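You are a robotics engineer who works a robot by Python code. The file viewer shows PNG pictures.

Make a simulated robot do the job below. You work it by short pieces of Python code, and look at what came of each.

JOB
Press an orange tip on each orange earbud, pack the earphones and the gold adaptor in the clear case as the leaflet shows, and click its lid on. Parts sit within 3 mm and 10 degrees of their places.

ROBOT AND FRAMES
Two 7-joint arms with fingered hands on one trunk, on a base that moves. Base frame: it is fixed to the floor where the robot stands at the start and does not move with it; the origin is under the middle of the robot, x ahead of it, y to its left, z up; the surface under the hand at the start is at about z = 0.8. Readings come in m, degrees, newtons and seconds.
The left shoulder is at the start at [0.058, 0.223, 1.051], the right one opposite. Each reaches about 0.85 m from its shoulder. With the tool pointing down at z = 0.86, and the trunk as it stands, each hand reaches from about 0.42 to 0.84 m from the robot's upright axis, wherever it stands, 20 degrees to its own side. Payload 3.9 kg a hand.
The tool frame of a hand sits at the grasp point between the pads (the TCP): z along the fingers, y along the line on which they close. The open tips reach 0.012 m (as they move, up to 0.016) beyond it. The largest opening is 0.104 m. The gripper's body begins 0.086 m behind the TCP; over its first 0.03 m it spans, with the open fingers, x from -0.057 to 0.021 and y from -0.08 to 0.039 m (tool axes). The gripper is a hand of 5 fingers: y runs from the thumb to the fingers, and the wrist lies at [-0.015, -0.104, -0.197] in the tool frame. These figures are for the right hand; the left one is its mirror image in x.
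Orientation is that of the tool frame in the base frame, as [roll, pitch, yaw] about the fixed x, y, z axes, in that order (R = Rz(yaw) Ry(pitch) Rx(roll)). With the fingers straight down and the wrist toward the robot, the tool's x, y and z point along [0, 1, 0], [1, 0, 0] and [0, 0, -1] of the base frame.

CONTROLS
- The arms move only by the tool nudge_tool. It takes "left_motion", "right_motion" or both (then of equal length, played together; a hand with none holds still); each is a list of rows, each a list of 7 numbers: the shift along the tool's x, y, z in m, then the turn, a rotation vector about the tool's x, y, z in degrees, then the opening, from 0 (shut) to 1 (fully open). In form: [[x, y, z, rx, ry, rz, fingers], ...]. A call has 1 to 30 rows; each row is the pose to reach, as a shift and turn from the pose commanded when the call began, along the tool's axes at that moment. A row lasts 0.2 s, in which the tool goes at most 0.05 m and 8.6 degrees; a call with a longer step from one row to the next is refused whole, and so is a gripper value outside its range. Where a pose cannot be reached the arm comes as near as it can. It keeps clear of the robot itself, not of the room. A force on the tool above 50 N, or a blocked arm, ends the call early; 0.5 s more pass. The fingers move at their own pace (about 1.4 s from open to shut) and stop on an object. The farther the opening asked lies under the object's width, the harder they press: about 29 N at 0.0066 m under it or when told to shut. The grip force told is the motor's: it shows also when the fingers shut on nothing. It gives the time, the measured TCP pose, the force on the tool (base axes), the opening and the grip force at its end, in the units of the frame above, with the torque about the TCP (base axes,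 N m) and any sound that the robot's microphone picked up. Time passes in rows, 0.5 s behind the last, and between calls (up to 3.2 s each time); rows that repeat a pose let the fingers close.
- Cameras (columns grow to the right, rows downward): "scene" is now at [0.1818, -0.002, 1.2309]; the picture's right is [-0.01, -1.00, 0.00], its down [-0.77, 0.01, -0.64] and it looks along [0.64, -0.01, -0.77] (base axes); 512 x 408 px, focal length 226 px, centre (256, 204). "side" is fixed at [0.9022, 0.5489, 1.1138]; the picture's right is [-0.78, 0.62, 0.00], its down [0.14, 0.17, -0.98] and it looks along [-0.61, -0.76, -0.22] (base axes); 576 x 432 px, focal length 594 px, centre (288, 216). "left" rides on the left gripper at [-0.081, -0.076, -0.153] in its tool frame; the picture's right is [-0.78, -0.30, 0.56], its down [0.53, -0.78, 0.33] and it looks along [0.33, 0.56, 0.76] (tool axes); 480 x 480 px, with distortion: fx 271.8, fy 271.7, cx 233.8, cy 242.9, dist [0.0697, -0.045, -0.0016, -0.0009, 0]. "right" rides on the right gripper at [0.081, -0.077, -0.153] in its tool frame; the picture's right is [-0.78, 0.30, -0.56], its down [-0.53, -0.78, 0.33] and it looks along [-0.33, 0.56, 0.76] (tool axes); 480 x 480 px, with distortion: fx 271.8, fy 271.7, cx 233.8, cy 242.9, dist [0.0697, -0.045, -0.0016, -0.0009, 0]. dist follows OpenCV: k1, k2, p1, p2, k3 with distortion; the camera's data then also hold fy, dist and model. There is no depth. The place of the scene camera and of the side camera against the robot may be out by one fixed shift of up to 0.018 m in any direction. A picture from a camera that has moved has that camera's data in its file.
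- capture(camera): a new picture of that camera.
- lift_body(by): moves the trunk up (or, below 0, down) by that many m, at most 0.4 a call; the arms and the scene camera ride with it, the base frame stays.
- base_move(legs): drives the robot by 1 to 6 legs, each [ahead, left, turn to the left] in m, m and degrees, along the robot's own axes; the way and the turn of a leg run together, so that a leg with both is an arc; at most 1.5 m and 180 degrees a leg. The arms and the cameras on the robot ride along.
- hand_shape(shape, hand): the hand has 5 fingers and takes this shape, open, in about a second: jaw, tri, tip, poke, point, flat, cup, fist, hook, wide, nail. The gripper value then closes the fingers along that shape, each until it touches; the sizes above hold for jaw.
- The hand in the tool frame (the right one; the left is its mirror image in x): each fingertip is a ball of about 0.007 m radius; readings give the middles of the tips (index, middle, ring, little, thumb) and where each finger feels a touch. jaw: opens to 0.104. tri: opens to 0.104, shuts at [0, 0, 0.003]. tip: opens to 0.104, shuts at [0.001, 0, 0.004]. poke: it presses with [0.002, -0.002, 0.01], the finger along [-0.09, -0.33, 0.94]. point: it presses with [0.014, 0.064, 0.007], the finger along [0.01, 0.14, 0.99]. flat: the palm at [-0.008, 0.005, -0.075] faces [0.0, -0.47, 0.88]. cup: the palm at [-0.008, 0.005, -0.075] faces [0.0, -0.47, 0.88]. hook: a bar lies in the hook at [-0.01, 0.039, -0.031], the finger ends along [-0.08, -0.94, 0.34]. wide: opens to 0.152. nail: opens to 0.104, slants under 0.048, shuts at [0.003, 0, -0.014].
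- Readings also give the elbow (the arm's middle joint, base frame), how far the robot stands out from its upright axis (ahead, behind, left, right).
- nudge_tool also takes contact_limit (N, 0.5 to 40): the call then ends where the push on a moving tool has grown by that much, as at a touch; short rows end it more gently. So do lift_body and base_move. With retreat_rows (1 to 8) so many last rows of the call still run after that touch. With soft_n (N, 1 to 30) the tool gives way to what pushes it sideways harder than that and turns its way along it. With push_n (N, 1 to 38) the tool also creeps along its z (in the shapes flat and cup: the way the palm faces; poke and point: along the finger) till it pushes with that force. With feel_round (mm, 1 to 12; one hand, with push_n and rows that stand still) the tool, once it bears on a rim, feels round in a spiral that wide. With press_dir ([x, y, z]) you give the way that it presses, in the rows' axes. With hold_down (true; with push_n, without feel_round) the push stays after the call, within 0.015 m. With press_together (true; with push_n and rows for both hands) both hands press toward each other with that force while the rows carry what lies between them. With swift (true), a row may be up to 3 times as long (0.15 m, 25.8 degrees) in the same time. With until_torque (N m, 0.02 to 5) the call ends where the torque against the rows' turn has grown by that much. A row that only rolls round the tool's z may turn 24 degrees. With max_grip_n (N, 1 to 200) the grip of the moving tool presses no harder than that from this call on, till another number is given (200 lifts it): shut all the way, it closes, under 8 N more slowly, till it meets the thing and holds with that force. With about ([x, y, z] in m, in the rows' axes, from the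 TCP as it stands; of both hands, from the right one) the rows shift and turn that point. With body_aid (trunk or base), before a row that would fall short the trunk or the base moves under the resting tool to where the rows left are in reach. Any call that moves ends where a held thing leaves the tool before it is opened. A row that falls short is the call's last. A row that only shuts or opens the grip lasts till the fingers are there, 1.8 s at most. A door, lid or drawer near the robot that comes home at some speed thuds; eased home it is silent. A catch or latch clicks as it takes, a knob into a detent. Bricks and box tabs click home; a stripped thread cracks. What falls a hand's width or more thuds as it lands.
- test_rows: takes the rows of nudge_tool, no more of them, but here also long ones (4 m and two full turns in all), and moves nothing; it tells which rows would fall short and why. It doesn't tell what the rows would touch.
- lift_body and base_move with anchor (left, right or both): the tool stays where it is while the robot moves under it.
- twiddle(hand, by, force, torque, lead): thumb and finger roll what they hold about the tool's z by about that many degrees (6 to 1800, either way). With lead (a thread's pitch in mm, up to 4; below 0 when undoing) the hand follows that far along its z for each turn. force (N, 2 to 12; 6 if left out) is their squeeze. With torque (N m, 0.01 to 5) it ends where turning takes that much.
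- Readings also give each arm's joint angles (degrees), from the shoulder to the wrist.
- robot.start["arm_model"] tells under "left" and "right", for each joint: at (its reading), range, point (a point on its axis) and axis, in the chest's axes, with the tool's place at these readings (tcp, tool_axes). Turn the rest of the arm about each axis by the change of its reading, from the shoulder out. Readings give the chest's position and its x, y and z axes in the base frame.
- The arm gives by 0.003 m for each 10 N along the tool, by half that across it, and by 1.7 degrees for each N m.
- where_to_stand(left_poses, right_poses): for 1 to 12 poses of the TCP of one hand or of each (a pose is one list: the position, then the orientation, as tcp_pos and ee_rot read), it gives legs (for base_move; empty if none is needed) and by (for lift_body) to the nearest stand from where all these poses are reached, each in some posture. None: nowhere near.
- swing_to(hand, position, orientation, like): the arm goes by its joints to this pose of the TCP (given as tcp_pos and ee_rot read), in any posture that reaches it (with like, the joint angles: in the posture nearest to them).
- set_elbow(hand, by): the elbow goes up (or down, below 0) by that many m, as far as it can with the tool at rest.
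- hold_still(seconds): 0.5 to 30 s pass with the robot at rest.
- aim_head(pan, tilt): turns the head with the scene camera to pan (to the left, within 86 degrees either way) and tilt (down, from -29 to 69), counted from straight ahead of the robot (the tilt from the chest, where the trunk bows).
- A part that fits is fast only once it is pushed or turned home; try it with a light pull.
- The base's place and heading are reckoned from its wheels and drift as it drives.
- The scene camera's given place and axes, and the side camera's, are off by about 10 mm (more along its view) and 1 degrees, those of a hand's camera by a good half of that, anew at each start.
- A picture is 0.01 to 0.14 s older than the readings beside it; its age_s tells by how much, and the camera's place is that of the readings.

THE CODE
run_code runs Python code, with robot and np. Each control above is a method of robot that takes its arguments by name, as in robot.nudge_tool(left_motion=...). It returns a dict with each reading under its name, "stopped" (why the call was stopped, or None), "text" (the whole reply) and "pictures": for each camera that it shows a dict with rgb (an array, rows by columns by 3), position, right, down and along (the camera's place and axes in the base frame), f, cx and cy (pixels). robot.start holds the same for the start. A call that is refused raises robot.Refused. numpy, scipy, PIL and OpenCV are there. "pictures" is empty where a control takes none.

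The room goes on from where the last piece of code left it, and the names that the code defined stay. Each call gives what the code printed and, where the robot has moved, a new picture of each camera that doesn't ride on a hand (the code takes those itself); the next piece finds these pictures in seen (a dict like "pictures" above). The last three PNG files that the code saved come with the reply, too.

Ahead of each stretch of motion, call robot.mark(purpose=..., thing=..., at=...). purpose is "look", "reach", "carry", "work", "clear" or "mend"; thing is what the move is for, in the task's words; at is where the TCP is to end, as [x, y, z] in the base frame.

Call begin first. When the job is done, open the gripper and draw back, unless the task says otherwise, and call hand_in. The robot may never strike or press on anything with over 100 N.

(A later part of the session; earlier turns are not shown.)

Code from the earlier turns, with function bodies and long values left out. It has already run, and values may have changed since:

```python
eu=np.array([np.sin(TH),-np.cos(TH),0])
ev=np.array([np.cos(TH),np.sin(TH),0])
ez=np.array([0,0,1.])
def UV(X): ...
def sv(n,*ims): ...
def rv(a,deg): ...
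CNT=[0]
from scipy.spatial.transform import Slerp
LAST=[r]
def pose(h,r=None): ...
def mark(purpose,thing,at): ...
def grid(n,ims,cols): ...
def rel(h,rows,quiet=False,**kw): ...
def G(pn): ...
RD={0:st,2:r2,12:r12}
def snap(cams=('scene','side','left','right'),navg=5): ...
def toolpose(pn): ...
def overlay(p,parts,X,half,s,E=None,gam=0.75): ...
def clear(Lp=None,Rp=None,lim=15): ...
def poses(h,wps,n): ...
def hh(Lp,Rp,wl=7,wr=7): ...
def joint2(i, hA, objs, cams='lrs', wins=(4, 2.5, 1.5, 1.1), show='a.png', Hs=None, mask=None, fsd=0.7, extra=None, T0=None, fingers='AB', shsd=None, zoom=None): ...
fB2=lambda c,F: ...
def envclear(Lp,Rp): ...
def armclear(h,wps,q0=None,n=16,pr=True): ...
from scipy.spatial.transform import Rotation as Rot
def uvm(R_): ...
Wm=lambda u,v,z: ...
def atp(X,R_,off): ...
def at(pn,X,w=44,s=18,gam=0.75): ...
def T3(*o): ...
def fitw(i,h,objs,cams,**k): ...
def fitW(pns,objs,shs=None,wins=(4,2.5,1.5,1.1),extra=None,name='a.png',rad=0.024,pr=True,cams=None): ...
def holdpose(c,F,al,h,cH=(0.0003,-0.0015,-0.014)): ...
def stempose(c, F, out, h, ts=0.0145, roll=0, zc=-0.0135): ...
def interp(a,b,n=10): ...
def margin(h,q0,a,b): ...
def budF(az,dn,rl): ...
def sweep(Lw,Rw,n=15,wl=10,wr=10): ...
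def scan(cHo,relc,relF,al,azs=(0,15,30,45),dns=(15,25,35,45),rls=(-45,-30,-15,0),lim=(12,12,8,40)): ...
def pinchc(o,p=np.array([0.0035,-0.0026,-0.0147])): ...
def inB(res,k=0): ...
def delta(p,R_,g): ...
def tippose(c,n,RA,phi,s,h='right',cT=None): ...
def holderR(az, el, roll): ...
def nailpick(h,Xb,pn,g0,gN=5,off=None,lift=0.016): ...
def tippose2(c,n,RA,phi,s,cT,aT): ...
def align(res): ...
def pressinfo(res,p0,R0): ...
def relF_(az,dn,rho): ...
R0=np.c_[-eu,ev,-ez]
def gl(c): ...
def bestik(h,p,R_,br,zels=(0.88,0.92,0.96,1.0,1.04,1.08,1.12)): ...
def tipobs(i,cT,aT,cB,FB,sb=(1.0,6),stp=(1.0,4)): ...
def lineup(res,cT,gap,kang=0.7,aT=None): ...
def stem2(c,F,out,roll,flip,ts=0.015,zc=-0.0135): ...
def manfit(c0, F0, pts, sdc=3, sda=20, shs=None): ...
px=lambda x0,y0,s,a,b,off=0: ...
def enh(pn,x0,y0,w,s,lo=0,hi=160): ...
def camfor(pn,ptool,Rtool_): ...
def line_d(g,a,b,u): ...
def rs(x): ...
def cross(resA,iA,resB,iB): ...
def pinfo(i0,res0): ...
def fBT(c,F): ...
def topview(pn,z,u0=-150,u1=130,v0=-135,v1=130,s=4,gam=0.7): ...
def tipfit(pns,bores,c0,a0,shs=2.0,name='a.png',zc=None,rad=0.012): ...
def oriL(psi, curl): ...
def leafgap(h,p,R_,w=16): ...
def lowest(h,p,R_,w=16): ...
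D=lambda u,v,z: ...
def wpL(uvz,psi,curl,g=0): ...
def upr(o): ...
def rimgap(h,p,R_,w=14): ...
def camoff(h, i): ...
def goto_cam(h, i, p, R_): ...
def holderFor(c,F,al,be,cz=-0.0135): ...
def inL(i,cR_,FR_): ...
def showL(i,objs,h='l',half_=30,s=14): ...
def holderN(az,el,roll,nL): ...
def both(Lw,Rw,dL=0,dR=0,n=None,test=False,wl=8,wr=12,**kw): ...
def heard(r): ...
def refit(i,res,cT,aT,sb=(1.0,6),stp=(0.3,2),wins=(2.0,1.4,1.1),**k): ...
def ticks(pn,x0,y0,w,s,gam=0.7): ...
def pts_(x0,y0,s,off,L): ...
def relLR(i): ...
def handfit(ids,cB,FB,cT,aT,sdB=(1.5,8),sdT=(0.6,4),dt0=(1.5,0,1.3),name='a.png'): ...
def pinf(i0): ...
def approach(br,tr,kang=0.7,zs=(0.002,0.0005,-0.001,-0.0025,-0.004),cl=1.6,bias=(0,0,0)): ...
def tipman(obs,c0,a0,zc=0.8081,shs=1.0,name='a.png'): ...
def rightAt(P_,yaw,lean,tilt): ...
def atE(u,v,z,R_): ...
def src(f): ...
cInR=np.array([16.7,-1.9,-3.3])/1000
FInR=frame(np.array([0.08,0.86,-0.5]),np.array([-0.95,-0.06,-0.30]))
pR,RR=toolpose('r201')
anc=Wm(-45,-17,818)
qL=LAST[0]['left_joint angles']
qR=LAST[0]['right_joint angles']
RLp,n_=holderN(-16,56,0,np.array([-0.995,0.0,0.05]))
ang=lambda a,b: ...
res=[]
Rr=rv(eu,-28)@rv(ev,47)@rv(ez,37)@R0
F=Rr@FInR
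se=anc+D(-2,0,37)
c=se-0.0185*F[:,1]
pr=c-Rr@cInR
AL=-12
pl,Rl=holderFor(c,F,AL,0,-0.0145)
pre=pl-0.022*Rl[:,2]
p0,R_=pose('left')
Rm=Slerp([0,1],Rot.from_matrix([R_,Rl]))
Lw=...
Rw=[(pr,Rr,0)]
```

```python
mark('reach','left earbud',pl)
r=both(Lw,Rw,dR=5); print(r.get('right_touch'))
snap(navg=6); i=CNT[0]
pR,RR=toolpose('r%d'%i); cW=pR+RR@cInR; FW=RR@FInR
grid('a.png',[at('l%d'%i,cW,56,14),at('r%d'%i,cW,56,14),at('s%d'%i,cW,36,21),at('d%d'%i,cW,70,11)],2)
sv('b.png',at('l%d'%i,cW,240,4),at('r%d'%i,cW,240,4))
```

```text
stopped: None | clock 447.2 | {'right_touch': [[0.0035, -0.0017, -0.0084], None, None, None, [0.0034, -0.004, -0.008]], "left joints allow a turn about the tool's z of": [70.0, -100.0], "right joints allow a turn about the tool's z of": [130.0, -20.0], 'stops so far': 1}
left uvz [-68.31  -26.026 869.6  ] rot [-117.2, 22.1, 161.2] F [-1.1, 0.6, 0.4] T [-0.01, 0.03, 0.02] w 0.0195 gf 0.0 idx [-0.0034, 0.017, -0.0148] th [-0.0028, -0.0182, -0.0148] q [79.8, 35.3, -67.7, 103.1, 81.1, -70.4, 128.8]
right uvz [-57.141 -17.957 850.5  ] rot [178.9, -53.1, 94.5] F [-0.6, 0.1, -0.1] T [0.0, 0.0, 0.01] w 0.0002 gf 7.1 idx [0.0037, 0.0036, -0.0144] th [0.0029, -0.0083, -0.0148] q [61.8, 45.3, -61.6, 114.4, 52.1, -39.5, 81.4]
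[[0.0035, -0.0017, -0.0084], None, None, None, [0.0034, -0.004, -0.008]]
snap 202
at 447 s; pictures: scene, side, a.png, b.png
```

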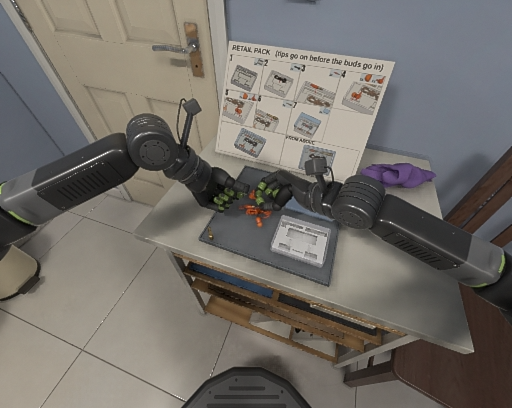

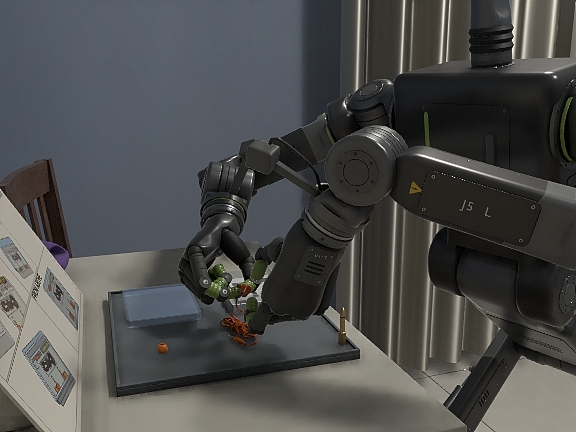

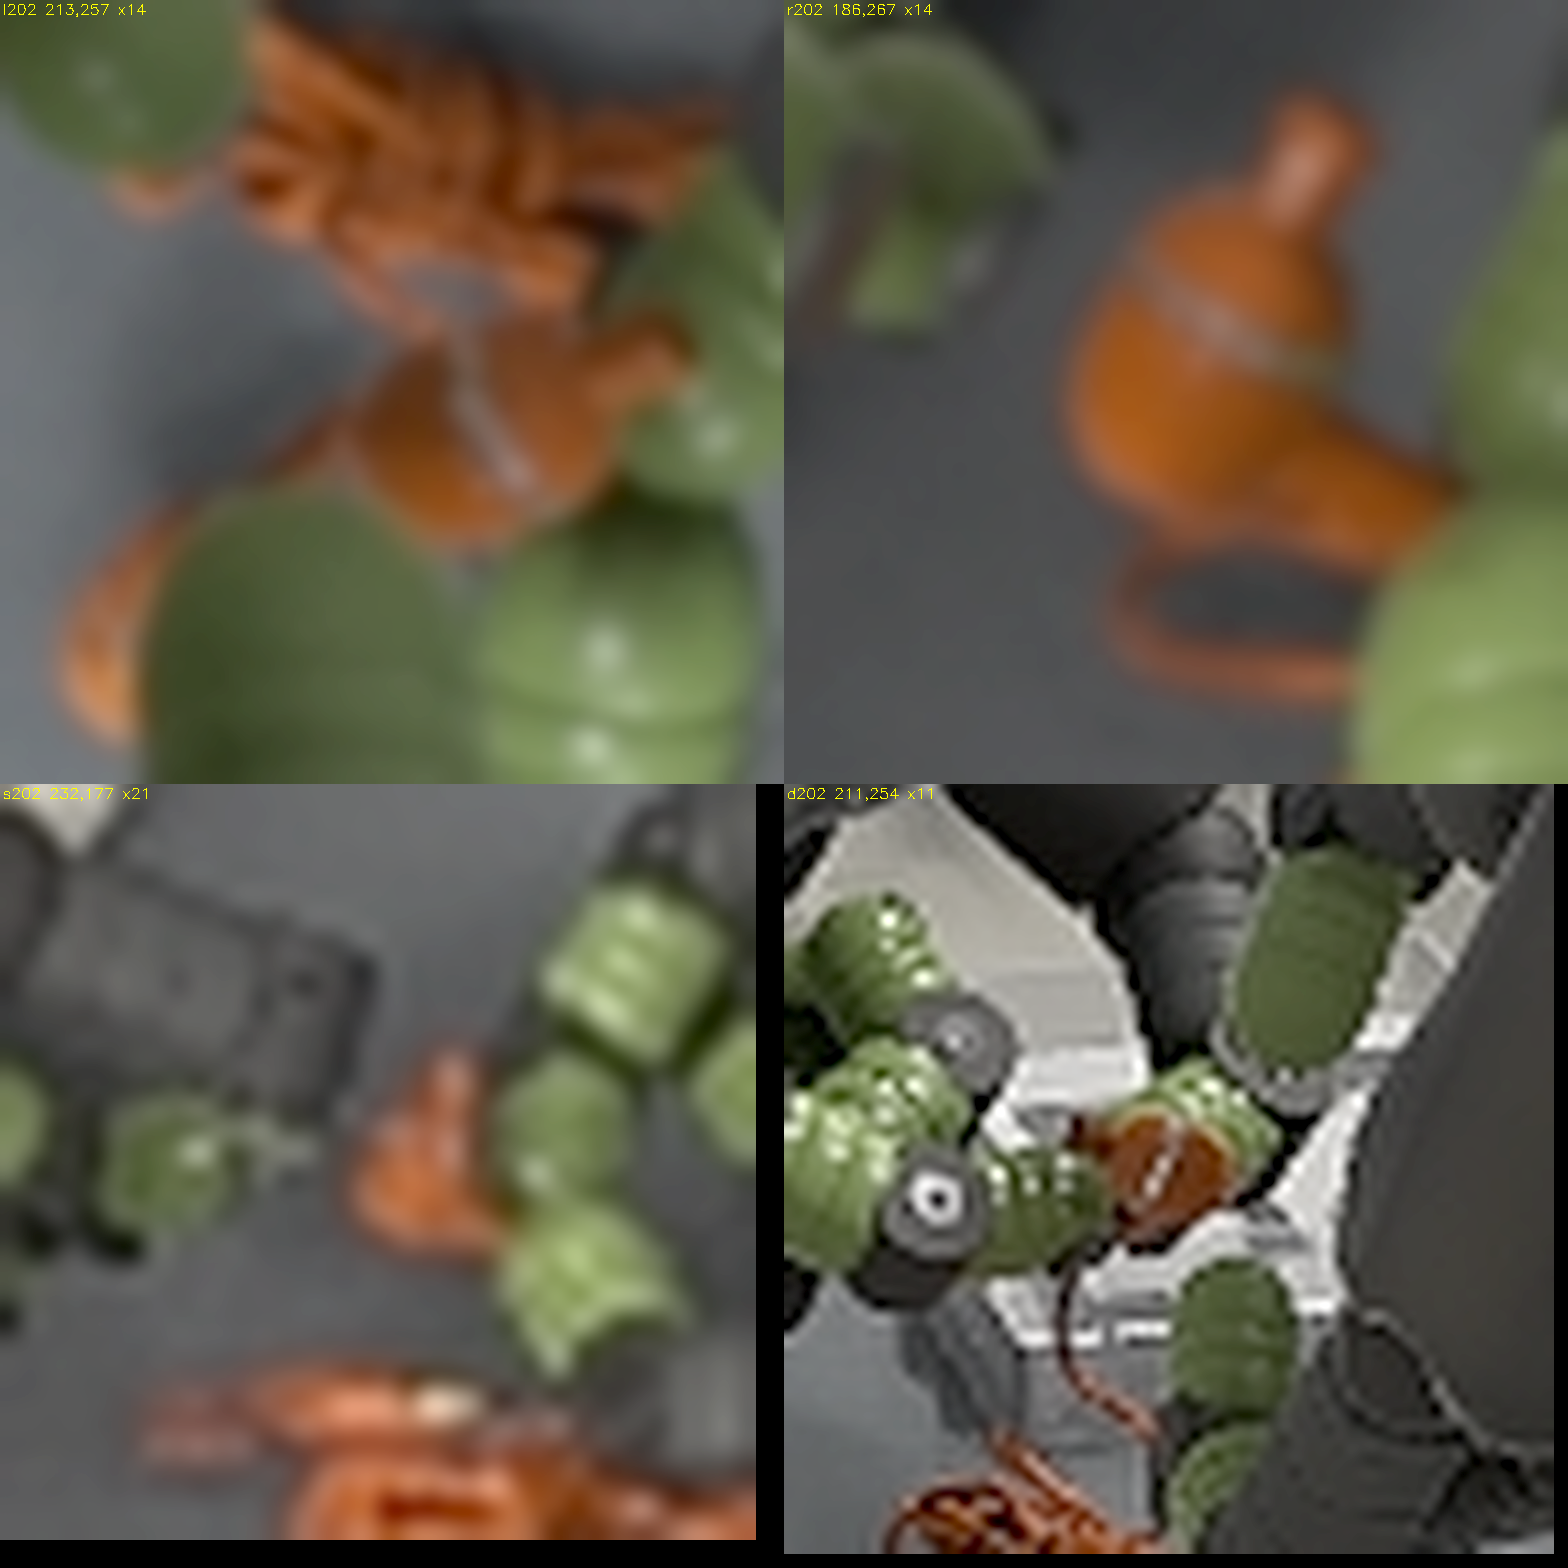

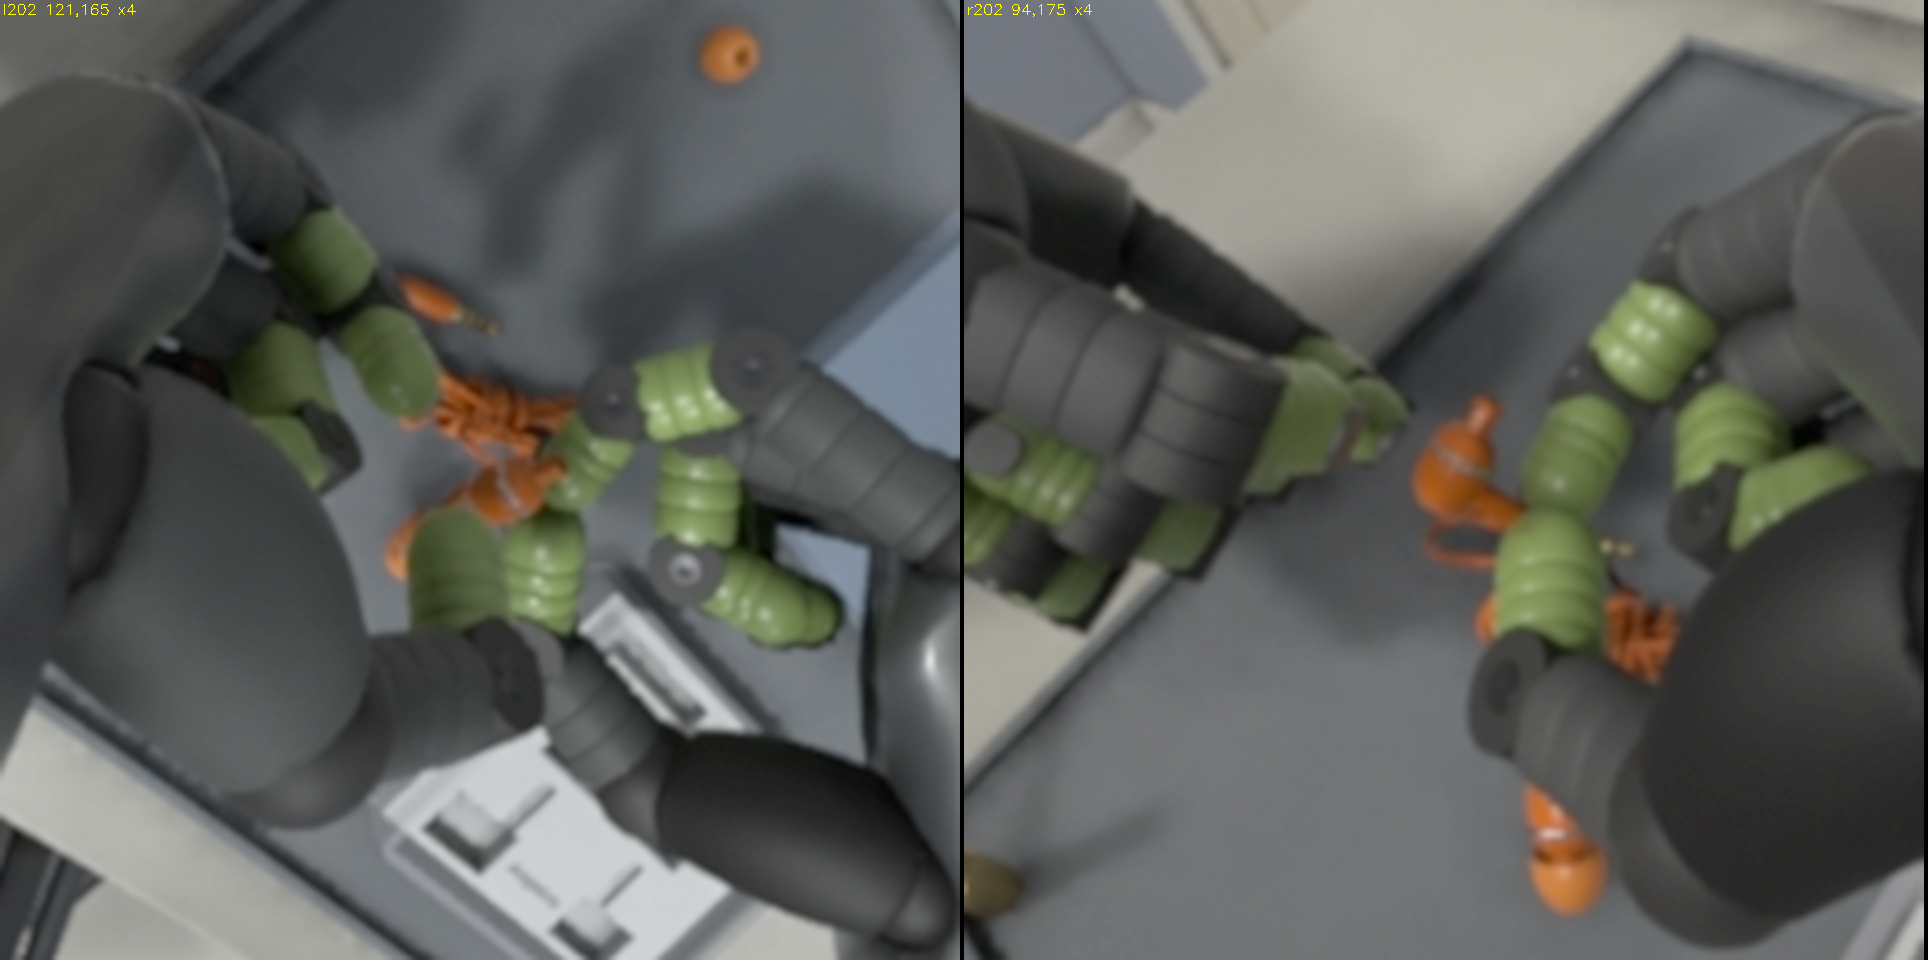

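```python
i=202
pts=[('l202',px(213,257,14,455,442),(0,0),0.5),('l202',px(213,257,14,680,352),(14.2,0),0.6),
('r202',px(186,267,14,1188,410,784),(0,0),0.5),('r202',px(186,267,14,1327,120,784),(14.2,0),0.6),('r202',px(186,267,14,1430,525,784),(0,11),1.0),
('s202',px(232,177,21,415,406),(0,0),0.5),('s202',px(232,177,21,455,271),(14.2,0),0.5),
('d202',px(211,254,11,1180,401,784),(0,0),0.7),('d202',px(211,254,11,1080,341,784),(14.2,0),0.8)]
c_,F_=manfit(cW,FW,pts,shs={'l202':0.3,'r202':1.5,'s202':1.5,'d202':2.0})
pL,RL=toolpose('l202')
print('in L',(RL.T@(c_-pL)*1000).round(1),(RL.T@F_).T.round(2)); print('in R',(RR.T@(c_-pR)*1000).round(1),(RR.T@F_).T.round(2))
def balls(h,i):
    p,R=toolpose(h[0]+str(i)); ft=np.array(RD[i][h+'_fingertips'])
    sph=np.array([[np.cos(a)*np.cos(b),np.sin(a)*np.cos(b),np.sin(b)] for a in np.linspace(0,6.28,24) for b in np.linspace(-1.5,1.5,11)])
    return [p+R@ft[0]+0.0064*sph,p+R@ft[4]+0.0072*sph]
B=balls('left',i)+balls('right',i)
grid('a.png',[overlay(G(k+str(i)),list(fB2(c_,F_))+B,c_+D(-6,0,0),h,s) for k,h,s in (('l',48,8),('r',48,8),('s',24,16),('d',36,11))],2)
```

```text
res [-0.6  0.1  0.  -0.   1.  -0.1 -0.3  0.3 -0.8 -0.6 -0.1 -0.5  0.2  0.5  0.5 -0.5 -0.7  0.1] shifts {'d202': [0.6, 2.2], 'l202': [0.1, -0.0], 'r202': [-1.6, 0.8], 's202': [-0.4, 0.2]}
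in L [-3.  -1.7  7.2] [[-0.98 -0.18 -0.04]
 [-0.05  0.06  1.  ]
 [-0.18  0.98 -0.07]]
in R [16.9 -2.6 -6.2] [[ 0.2   0.77 -0.61]
 [-0.89 -0.11 -0.44]
 [-0.4   0.63  0.66]]
at 447 s; pictures: a.png
```

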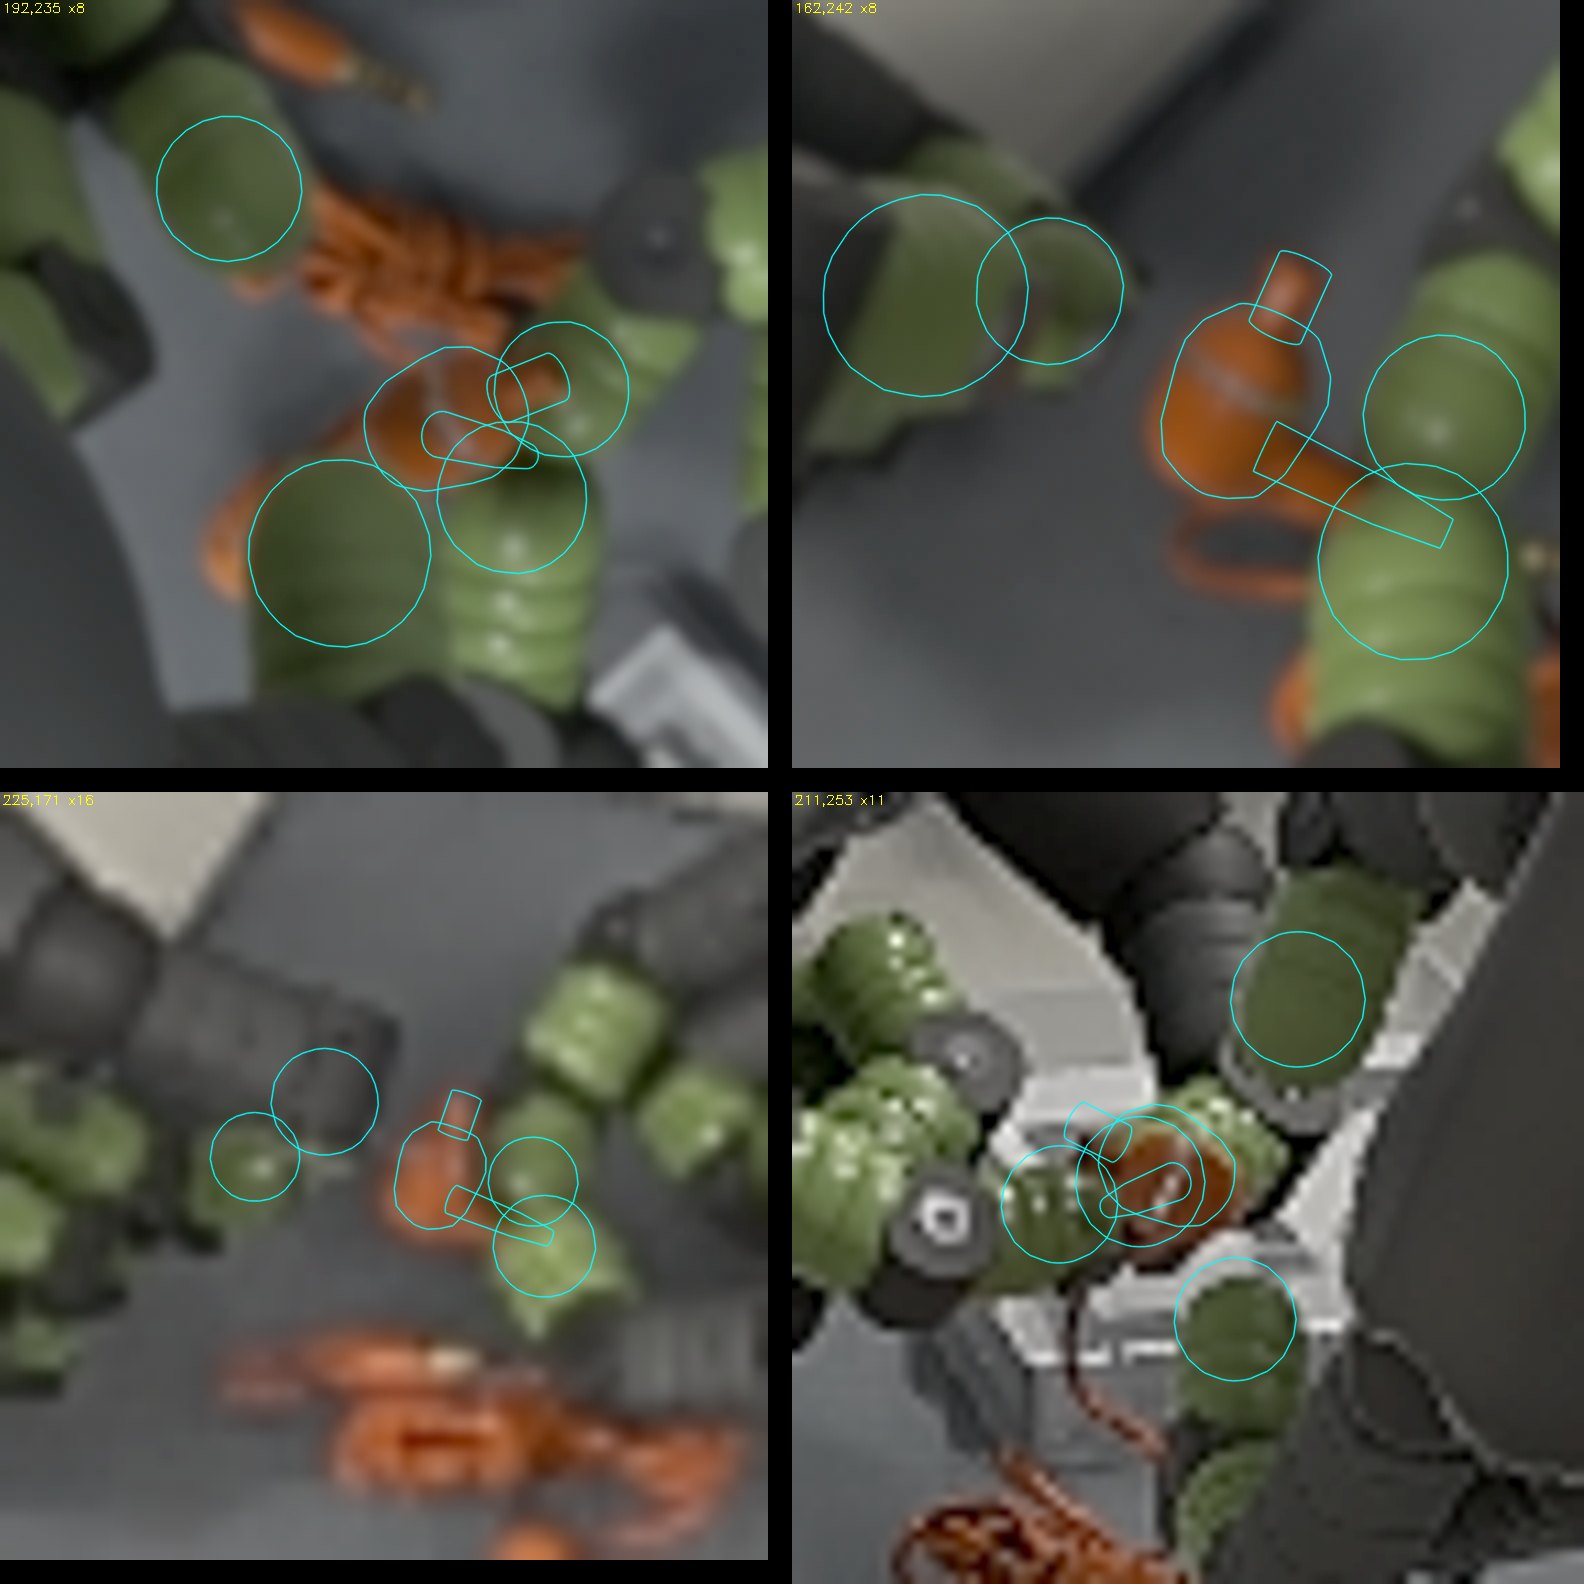

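```python
cL=RL.T@(c_-pL); FL=RL.T@F_
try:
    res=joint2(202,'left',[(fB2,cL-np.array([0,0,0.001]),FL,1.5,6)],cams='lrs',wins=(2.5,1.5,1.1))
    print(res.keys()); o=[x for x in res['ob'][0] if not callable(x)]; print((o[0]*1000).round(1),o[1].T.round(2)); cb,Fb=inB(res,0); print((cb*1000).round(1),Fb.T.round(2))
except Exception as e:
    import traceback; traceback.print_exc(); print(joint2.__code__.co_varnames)
```

```text
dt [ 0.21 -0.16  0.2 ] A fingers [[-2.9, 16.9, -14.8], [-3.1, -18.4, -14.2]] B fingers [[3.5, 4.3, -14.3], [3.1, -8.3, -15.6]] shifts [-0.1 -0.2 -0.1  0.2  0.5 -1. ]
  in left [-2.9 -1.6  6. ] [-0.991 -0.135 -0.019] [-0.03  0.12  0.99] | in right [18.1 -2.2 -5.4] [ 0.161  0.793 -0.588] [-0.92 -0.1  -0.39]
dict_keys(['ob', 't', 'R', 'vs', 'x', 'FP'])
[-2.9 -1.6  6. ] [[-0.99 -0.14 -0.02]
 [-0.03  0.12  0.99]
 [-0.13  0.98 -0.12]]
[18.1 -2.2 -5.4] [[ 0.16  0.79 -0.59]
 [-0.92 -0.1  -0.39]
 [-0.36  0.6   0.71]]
at 447 s; pictures: a.png
```

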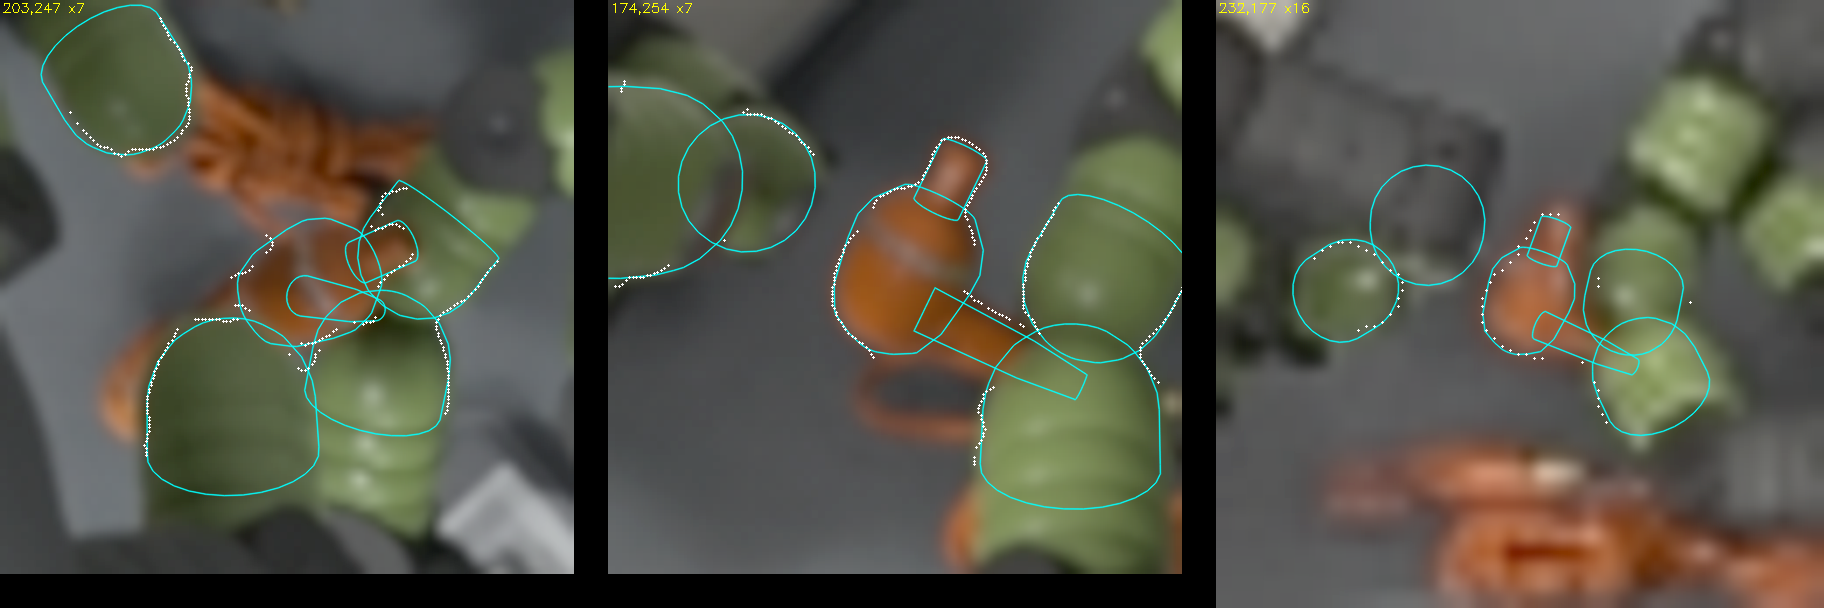

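```python
cL=np.array([-2.9,-1.6,6.3])/1000; FL=o[1].copy()
cB=np.array([-3.0,-1.0,-14.7])/1000
for th in (0,4,7):
    Q=Rot.from_rotvec([0,0,np.radians(th)]).as_matrix(); d=cL-Q@cB
    P_=(pL+RL@d,RL@Q); print(th,(d*1000).round(1),hh(P_,(pR,RR),18,0),hh(P_,(pR,RR),8,0),envclear(P_,(pR,RR)))
```

```text
0 [ 0.1 -0.6 21. ] [(np.float64(3.9), 'Linail-Rinail'), (np.float64(4.5), 'Linail-Rindex'), (np.float64(5.4), 'Lindex-Rinail')] [(np.float64(1.0), 'Linail-Rinail'), (np.float64(2.5), 'Linail-Rindex'), (np.float64(2.9), 'Lindex-Rinail')] 18
4 [ 0.  -0.4 21. ] [(np.float64(3.3), 'Linail-Rinail'), (np.float64(4.0), 'Linail-Rindex'), (np.float64(5.0), 'Lindex-Rinail')] [(np.float64(1.0), 'Linail-Rinail'), (np.float64(2.2), 'Linail-Rindex'), (np.float64(2.7), 'Lindex-Rinail')] 17
7 [-0.  -0.2 21. ] [(np.float64(3.0), 'Linail-Rinail'), (np.float64(3.6), 'Linail-Rindex'), (np.float64(4.5), 'Lindex-Rinail')] [(np.float64(1.0), 'Linail-Rinail'), (np.float64(2.0), 'Linail-Rindex'), (np.float64(2.4), 'Lindex-Rinail')] 17
at 447 s; pictures: none, as the robot has not moved
```

```python
for rx in (-12,-8,-4,0,4,8):
    Q=Rot.from_rotvec([0,0,np.radians(6)]).as_matrix()@Rot.from_rotvec([np.radians(rx),0,0]).as_matrix(); d=cL-Q@cB
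    P_=(pL+RL@d,RL@Q); print(rx,(d*1000).round(1),hh(P_,(pR,RR),18,0)[0],hh(P_,(pR,RR),8,0)[:2],envclear(P_,(pR,RR)),(Q.T@FL)[:,1].round(2))
```

```text
-12 [-0.3  2.7 20.5] (np.float64(3.2), 'Ltnail-Rthumb') [(np.float64(2.4), 'Linail-Rinail'), (np.float64(2.6), 'Ltnail-Rthumb')] 24 [-0.02 -0.09  1.  ]
-8 [-0.2  1.7 20.7] (np.float64(4.2), 'Ltnail-Rthumb') [(np.float64(1.9), 'Linail-Rinail'), (np.float64(3.0), 'Linail-Rindex')] 22 [-0.02 -0.02  1.  ]
-4 [-0.1  0.7 20.9] (np.float64(3.8), 'Linail-Rinail') [(np.float64(1.5), 'Linail-Rinail'), (np.float64(2.5), 'Linail-Rindex')] 19 [-0.02  0.05  1.  ]
0 [-0.  -0.3 21. ] (np.float64(3.1), 'Linail-Rinail') [(np.float64(1.0), 'Linail-Rinail'), (np.float64(2.1), 'Linail-Rindex')] 17 [-0.02  0.12  0.99]
4 [ 0.1 -1.3 21. ] (np.float64(2.3), 'Linail-Rinail') [(np.float64(0.5), 'Linail-Rinail'), (np.float64(1.6), 'Linail-Rindex')] 15 [-0.02  0.19  0.98]
8 [ 0.2 -2.3 21. ] (np.float64(1.6), 'Linail-Rinail') [(np.float64(0.1), 'Linail-Rinail'), (np.float64(1.2), 'Lindex-Rinail')] 13 [-0.02  0.26  0.97]
at 447 s; pictures: none, as the robot has not moved
```

```python
w=Rot.from_rotvec([0,0,np.radians(6)])*Rot.from_rotvec([np.radians(-8),0,0]); Q=w.as_matrix(); d=cL-Q@cB; wv=np.degrees(w.as_rotvec())
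rows=[[*(d-Q@np.array([0,0,0.014])),*(wv*0.65),0.19],[*(d-Q@np.array([0,0,0.008])),*wv,0.18],[*(d-Q@np.array([0,0,0.003])),*wv,0.17],[*d,*wv,0.17]]
r=rel('left',rows,contact_limit=2.0); heard(r); print(r.get('left_touch'),r.get('right_touch'))
snap(navg=6); i=CNT[0]
cR_,FR_=inB(res,0); cl,Fl=inL(i,cR_,FR_); print('pred',(cl*1000).round(1),Fl.T.round(2))
res=joint2(i,'left',[(fB2,cl,Fl,1.0,5)],cams='lrs',wins=(2.5,1.5,1.1))
sv('b.png',ticks('l%d'%i,205,246,60,14),ticks('r%d'%i,175,255,70,12))
```

```text
stopped: None | clock 448.4 | {'right_touch': [[0.0041, -0.0011, -0.0082], None, None, None, [0.0044, -0.0034, -0.0087]], "left joints allow a turn about the tool's z of": [360.0, -100.0], 'stops so far': 1}
left uvz [-50.09 -20.21 857.9 ] rot [-126.7, 27.2, 157.7] F [0.7, 0.6, 0.3] T [0.0, 0.01, 0.01] w 0.0186 gf 0.0 idx [-0.0034, 0.0162, -0.0143] th [-0.0034, -0.0172, -0.0154] q [81.7, 31.9, -71.8, 106.9, 69.0, -72.2, 135.6]
None [[0.0041, -0.0011, -0.0082], None, None, None, [0.0044, -0.0034, -0.0087]]
snap 203
pred [ -2.7  -1.5 -16.3] [[-1.   -0.03 -0.03]
 [-0.03 -0.02  1.  ]
 [-0.03  1.    0.02]]
dt [-0.4   0.1   0.71] A fingers [[-3.0, 16.1, -14.3], [-4.0, -17.7, -15.7]] B fingers [[3.7, 4.4, -14.5], [2.6, -8.2, -15.4]] shifts [-0.1  0.  -0.2  0.1  0.5 -0.1]
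  in left [ -3.1   0.1 -14.4] [-0.982 -0.17  -0.081] [-0.04 -0.22  0.97] | in right [16.4 -1.4 -4.7] [ 0.257  0.704 -0.663] [-0.82 -0.2  -0.53]
at 448 s; pictures: scene, side, a.png, b.png
```

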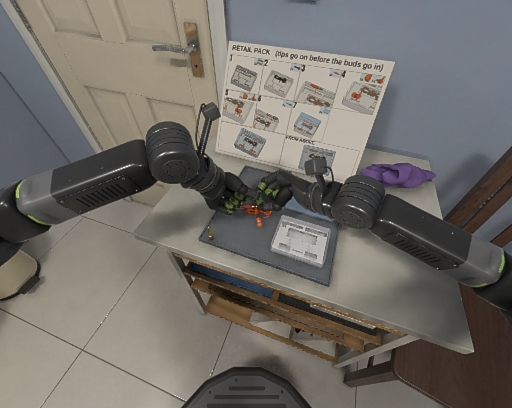

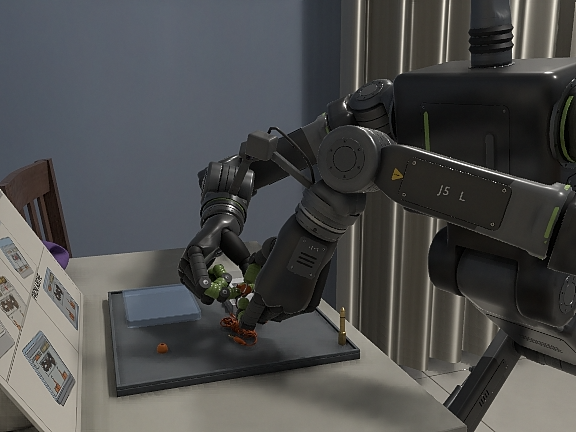

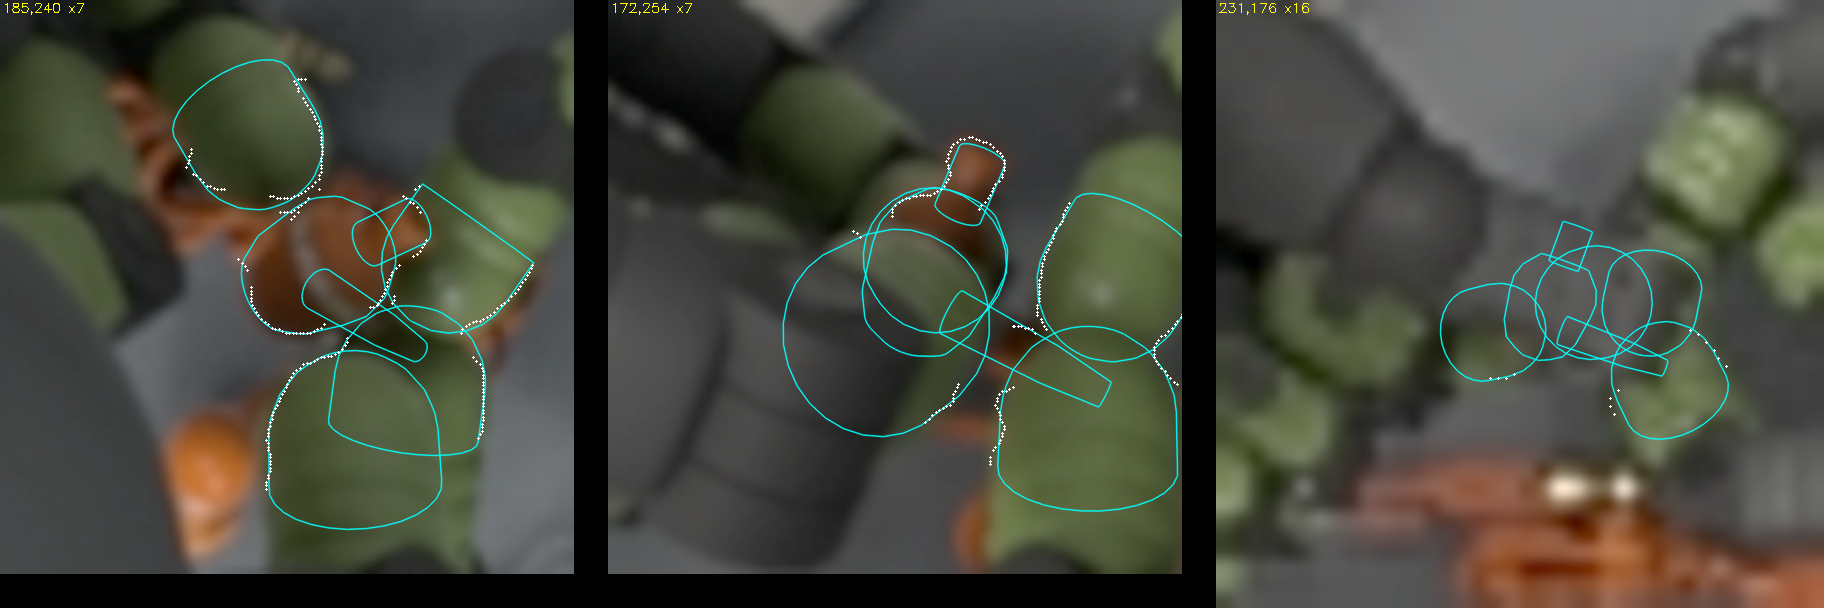

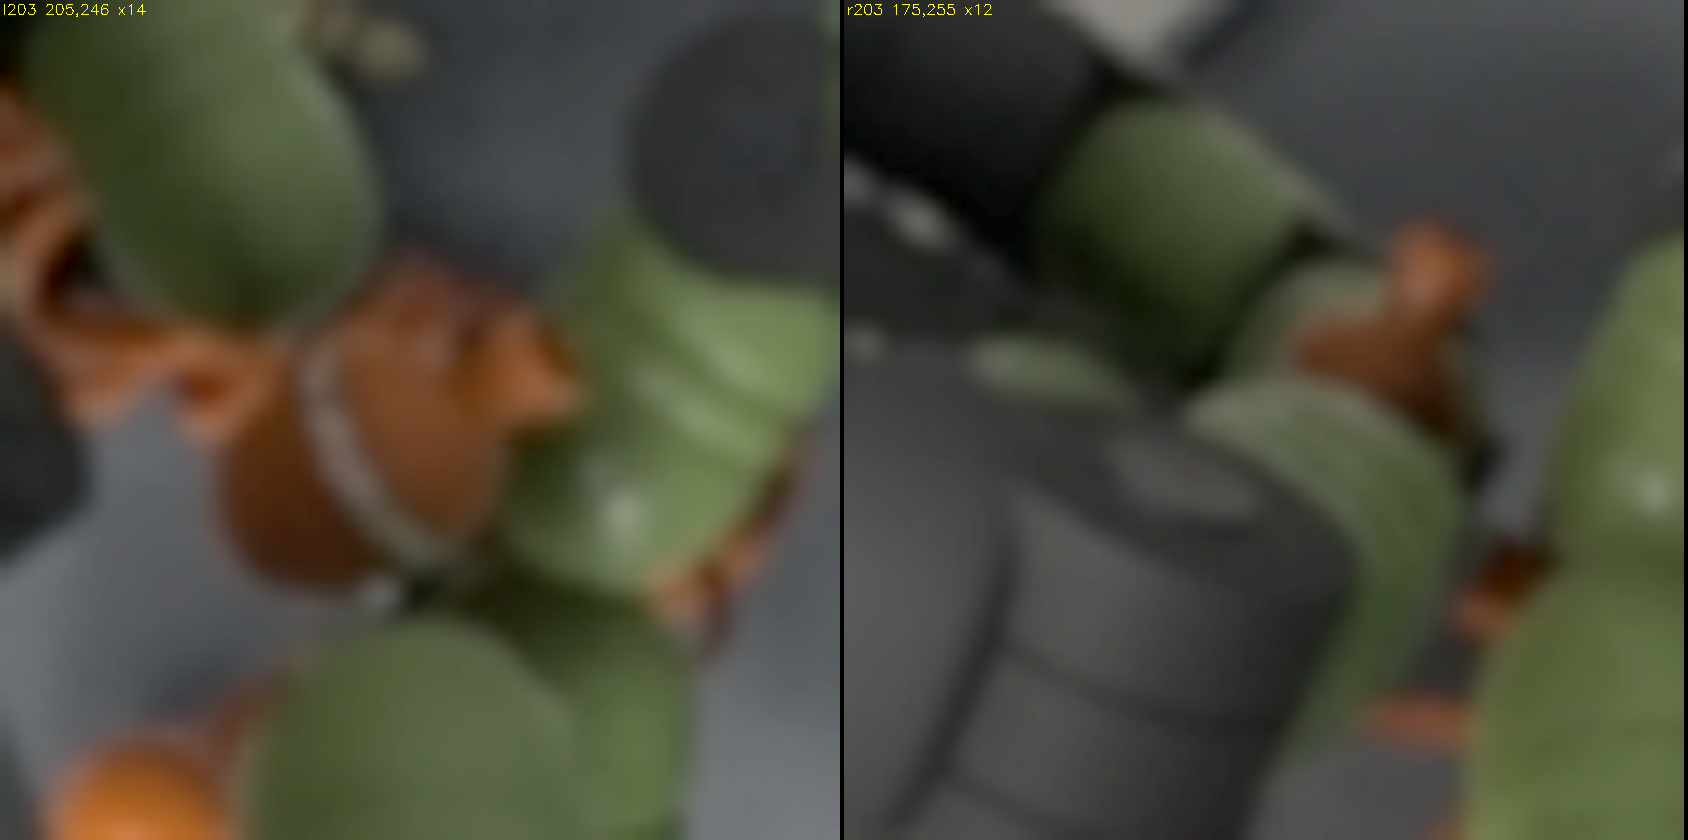

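```python
r=rel('left',[[0]*7]*2,max_grip_n=8); heard(r); print(r.get('left_touch'),r.get('right_touch'),r['left_fingertips'])
snap(navg=6); i=CNT[0]
sv('b.png',ticks('l%d'%i,205,246,60,14),ticks('r%d'%i,175,255,70,12))
```

```text
stopped: None | clock 449.9 | {'left_mean force': [0.37, 0.15, 0.2], 'left_touch': [[-0.0037, 0.0047, -0.0126], None, None, None, [-0.0027, -0.0071, -0.0159]], 'right_mean force': [-0.1, -0.23, 0.32], 'right_touch': [[0.004, -0.0016, -0.0077], None, None, None, [0.004, -0.0036, -0.0082]], "left joints allow a turn about the tool's z of": [360.0, -100.0], 'stops so far': 1}
left uvz [-50.558 -20.387 857.8  ] rot [-126.7, 27.2, 157.7] F [0.5, 0.6, 0.1] T [0.01, -0.01, 0.01] w 0.0064 gf 8.3 idx [-0.0036, 0.0092, -0.013] th [-0.0024, -0.0115, -0.0148] q [81.7, 32.0, -71.8, 106.9, 69.0, -72.1, 135.6]
[[-0.0037, 0.0047, -0.0126], None, None, None, [-0.0027, -0.0071, -0.0159]] [[0.004, -0.0016, -0.0077], None, None, None, [0.004, -0.0036, -0.0082]] [[-0.0036, 0.0092, -0.013], [0.0094, -0.0037, -0.0543], [0.0254, -0.0074, -0.0615], [0.0362, -0.007, -0.0671], [-0.0024, -0.0115, -0.0148]]
snap 204
at 450 s; pictures: scene, side, b.png
```

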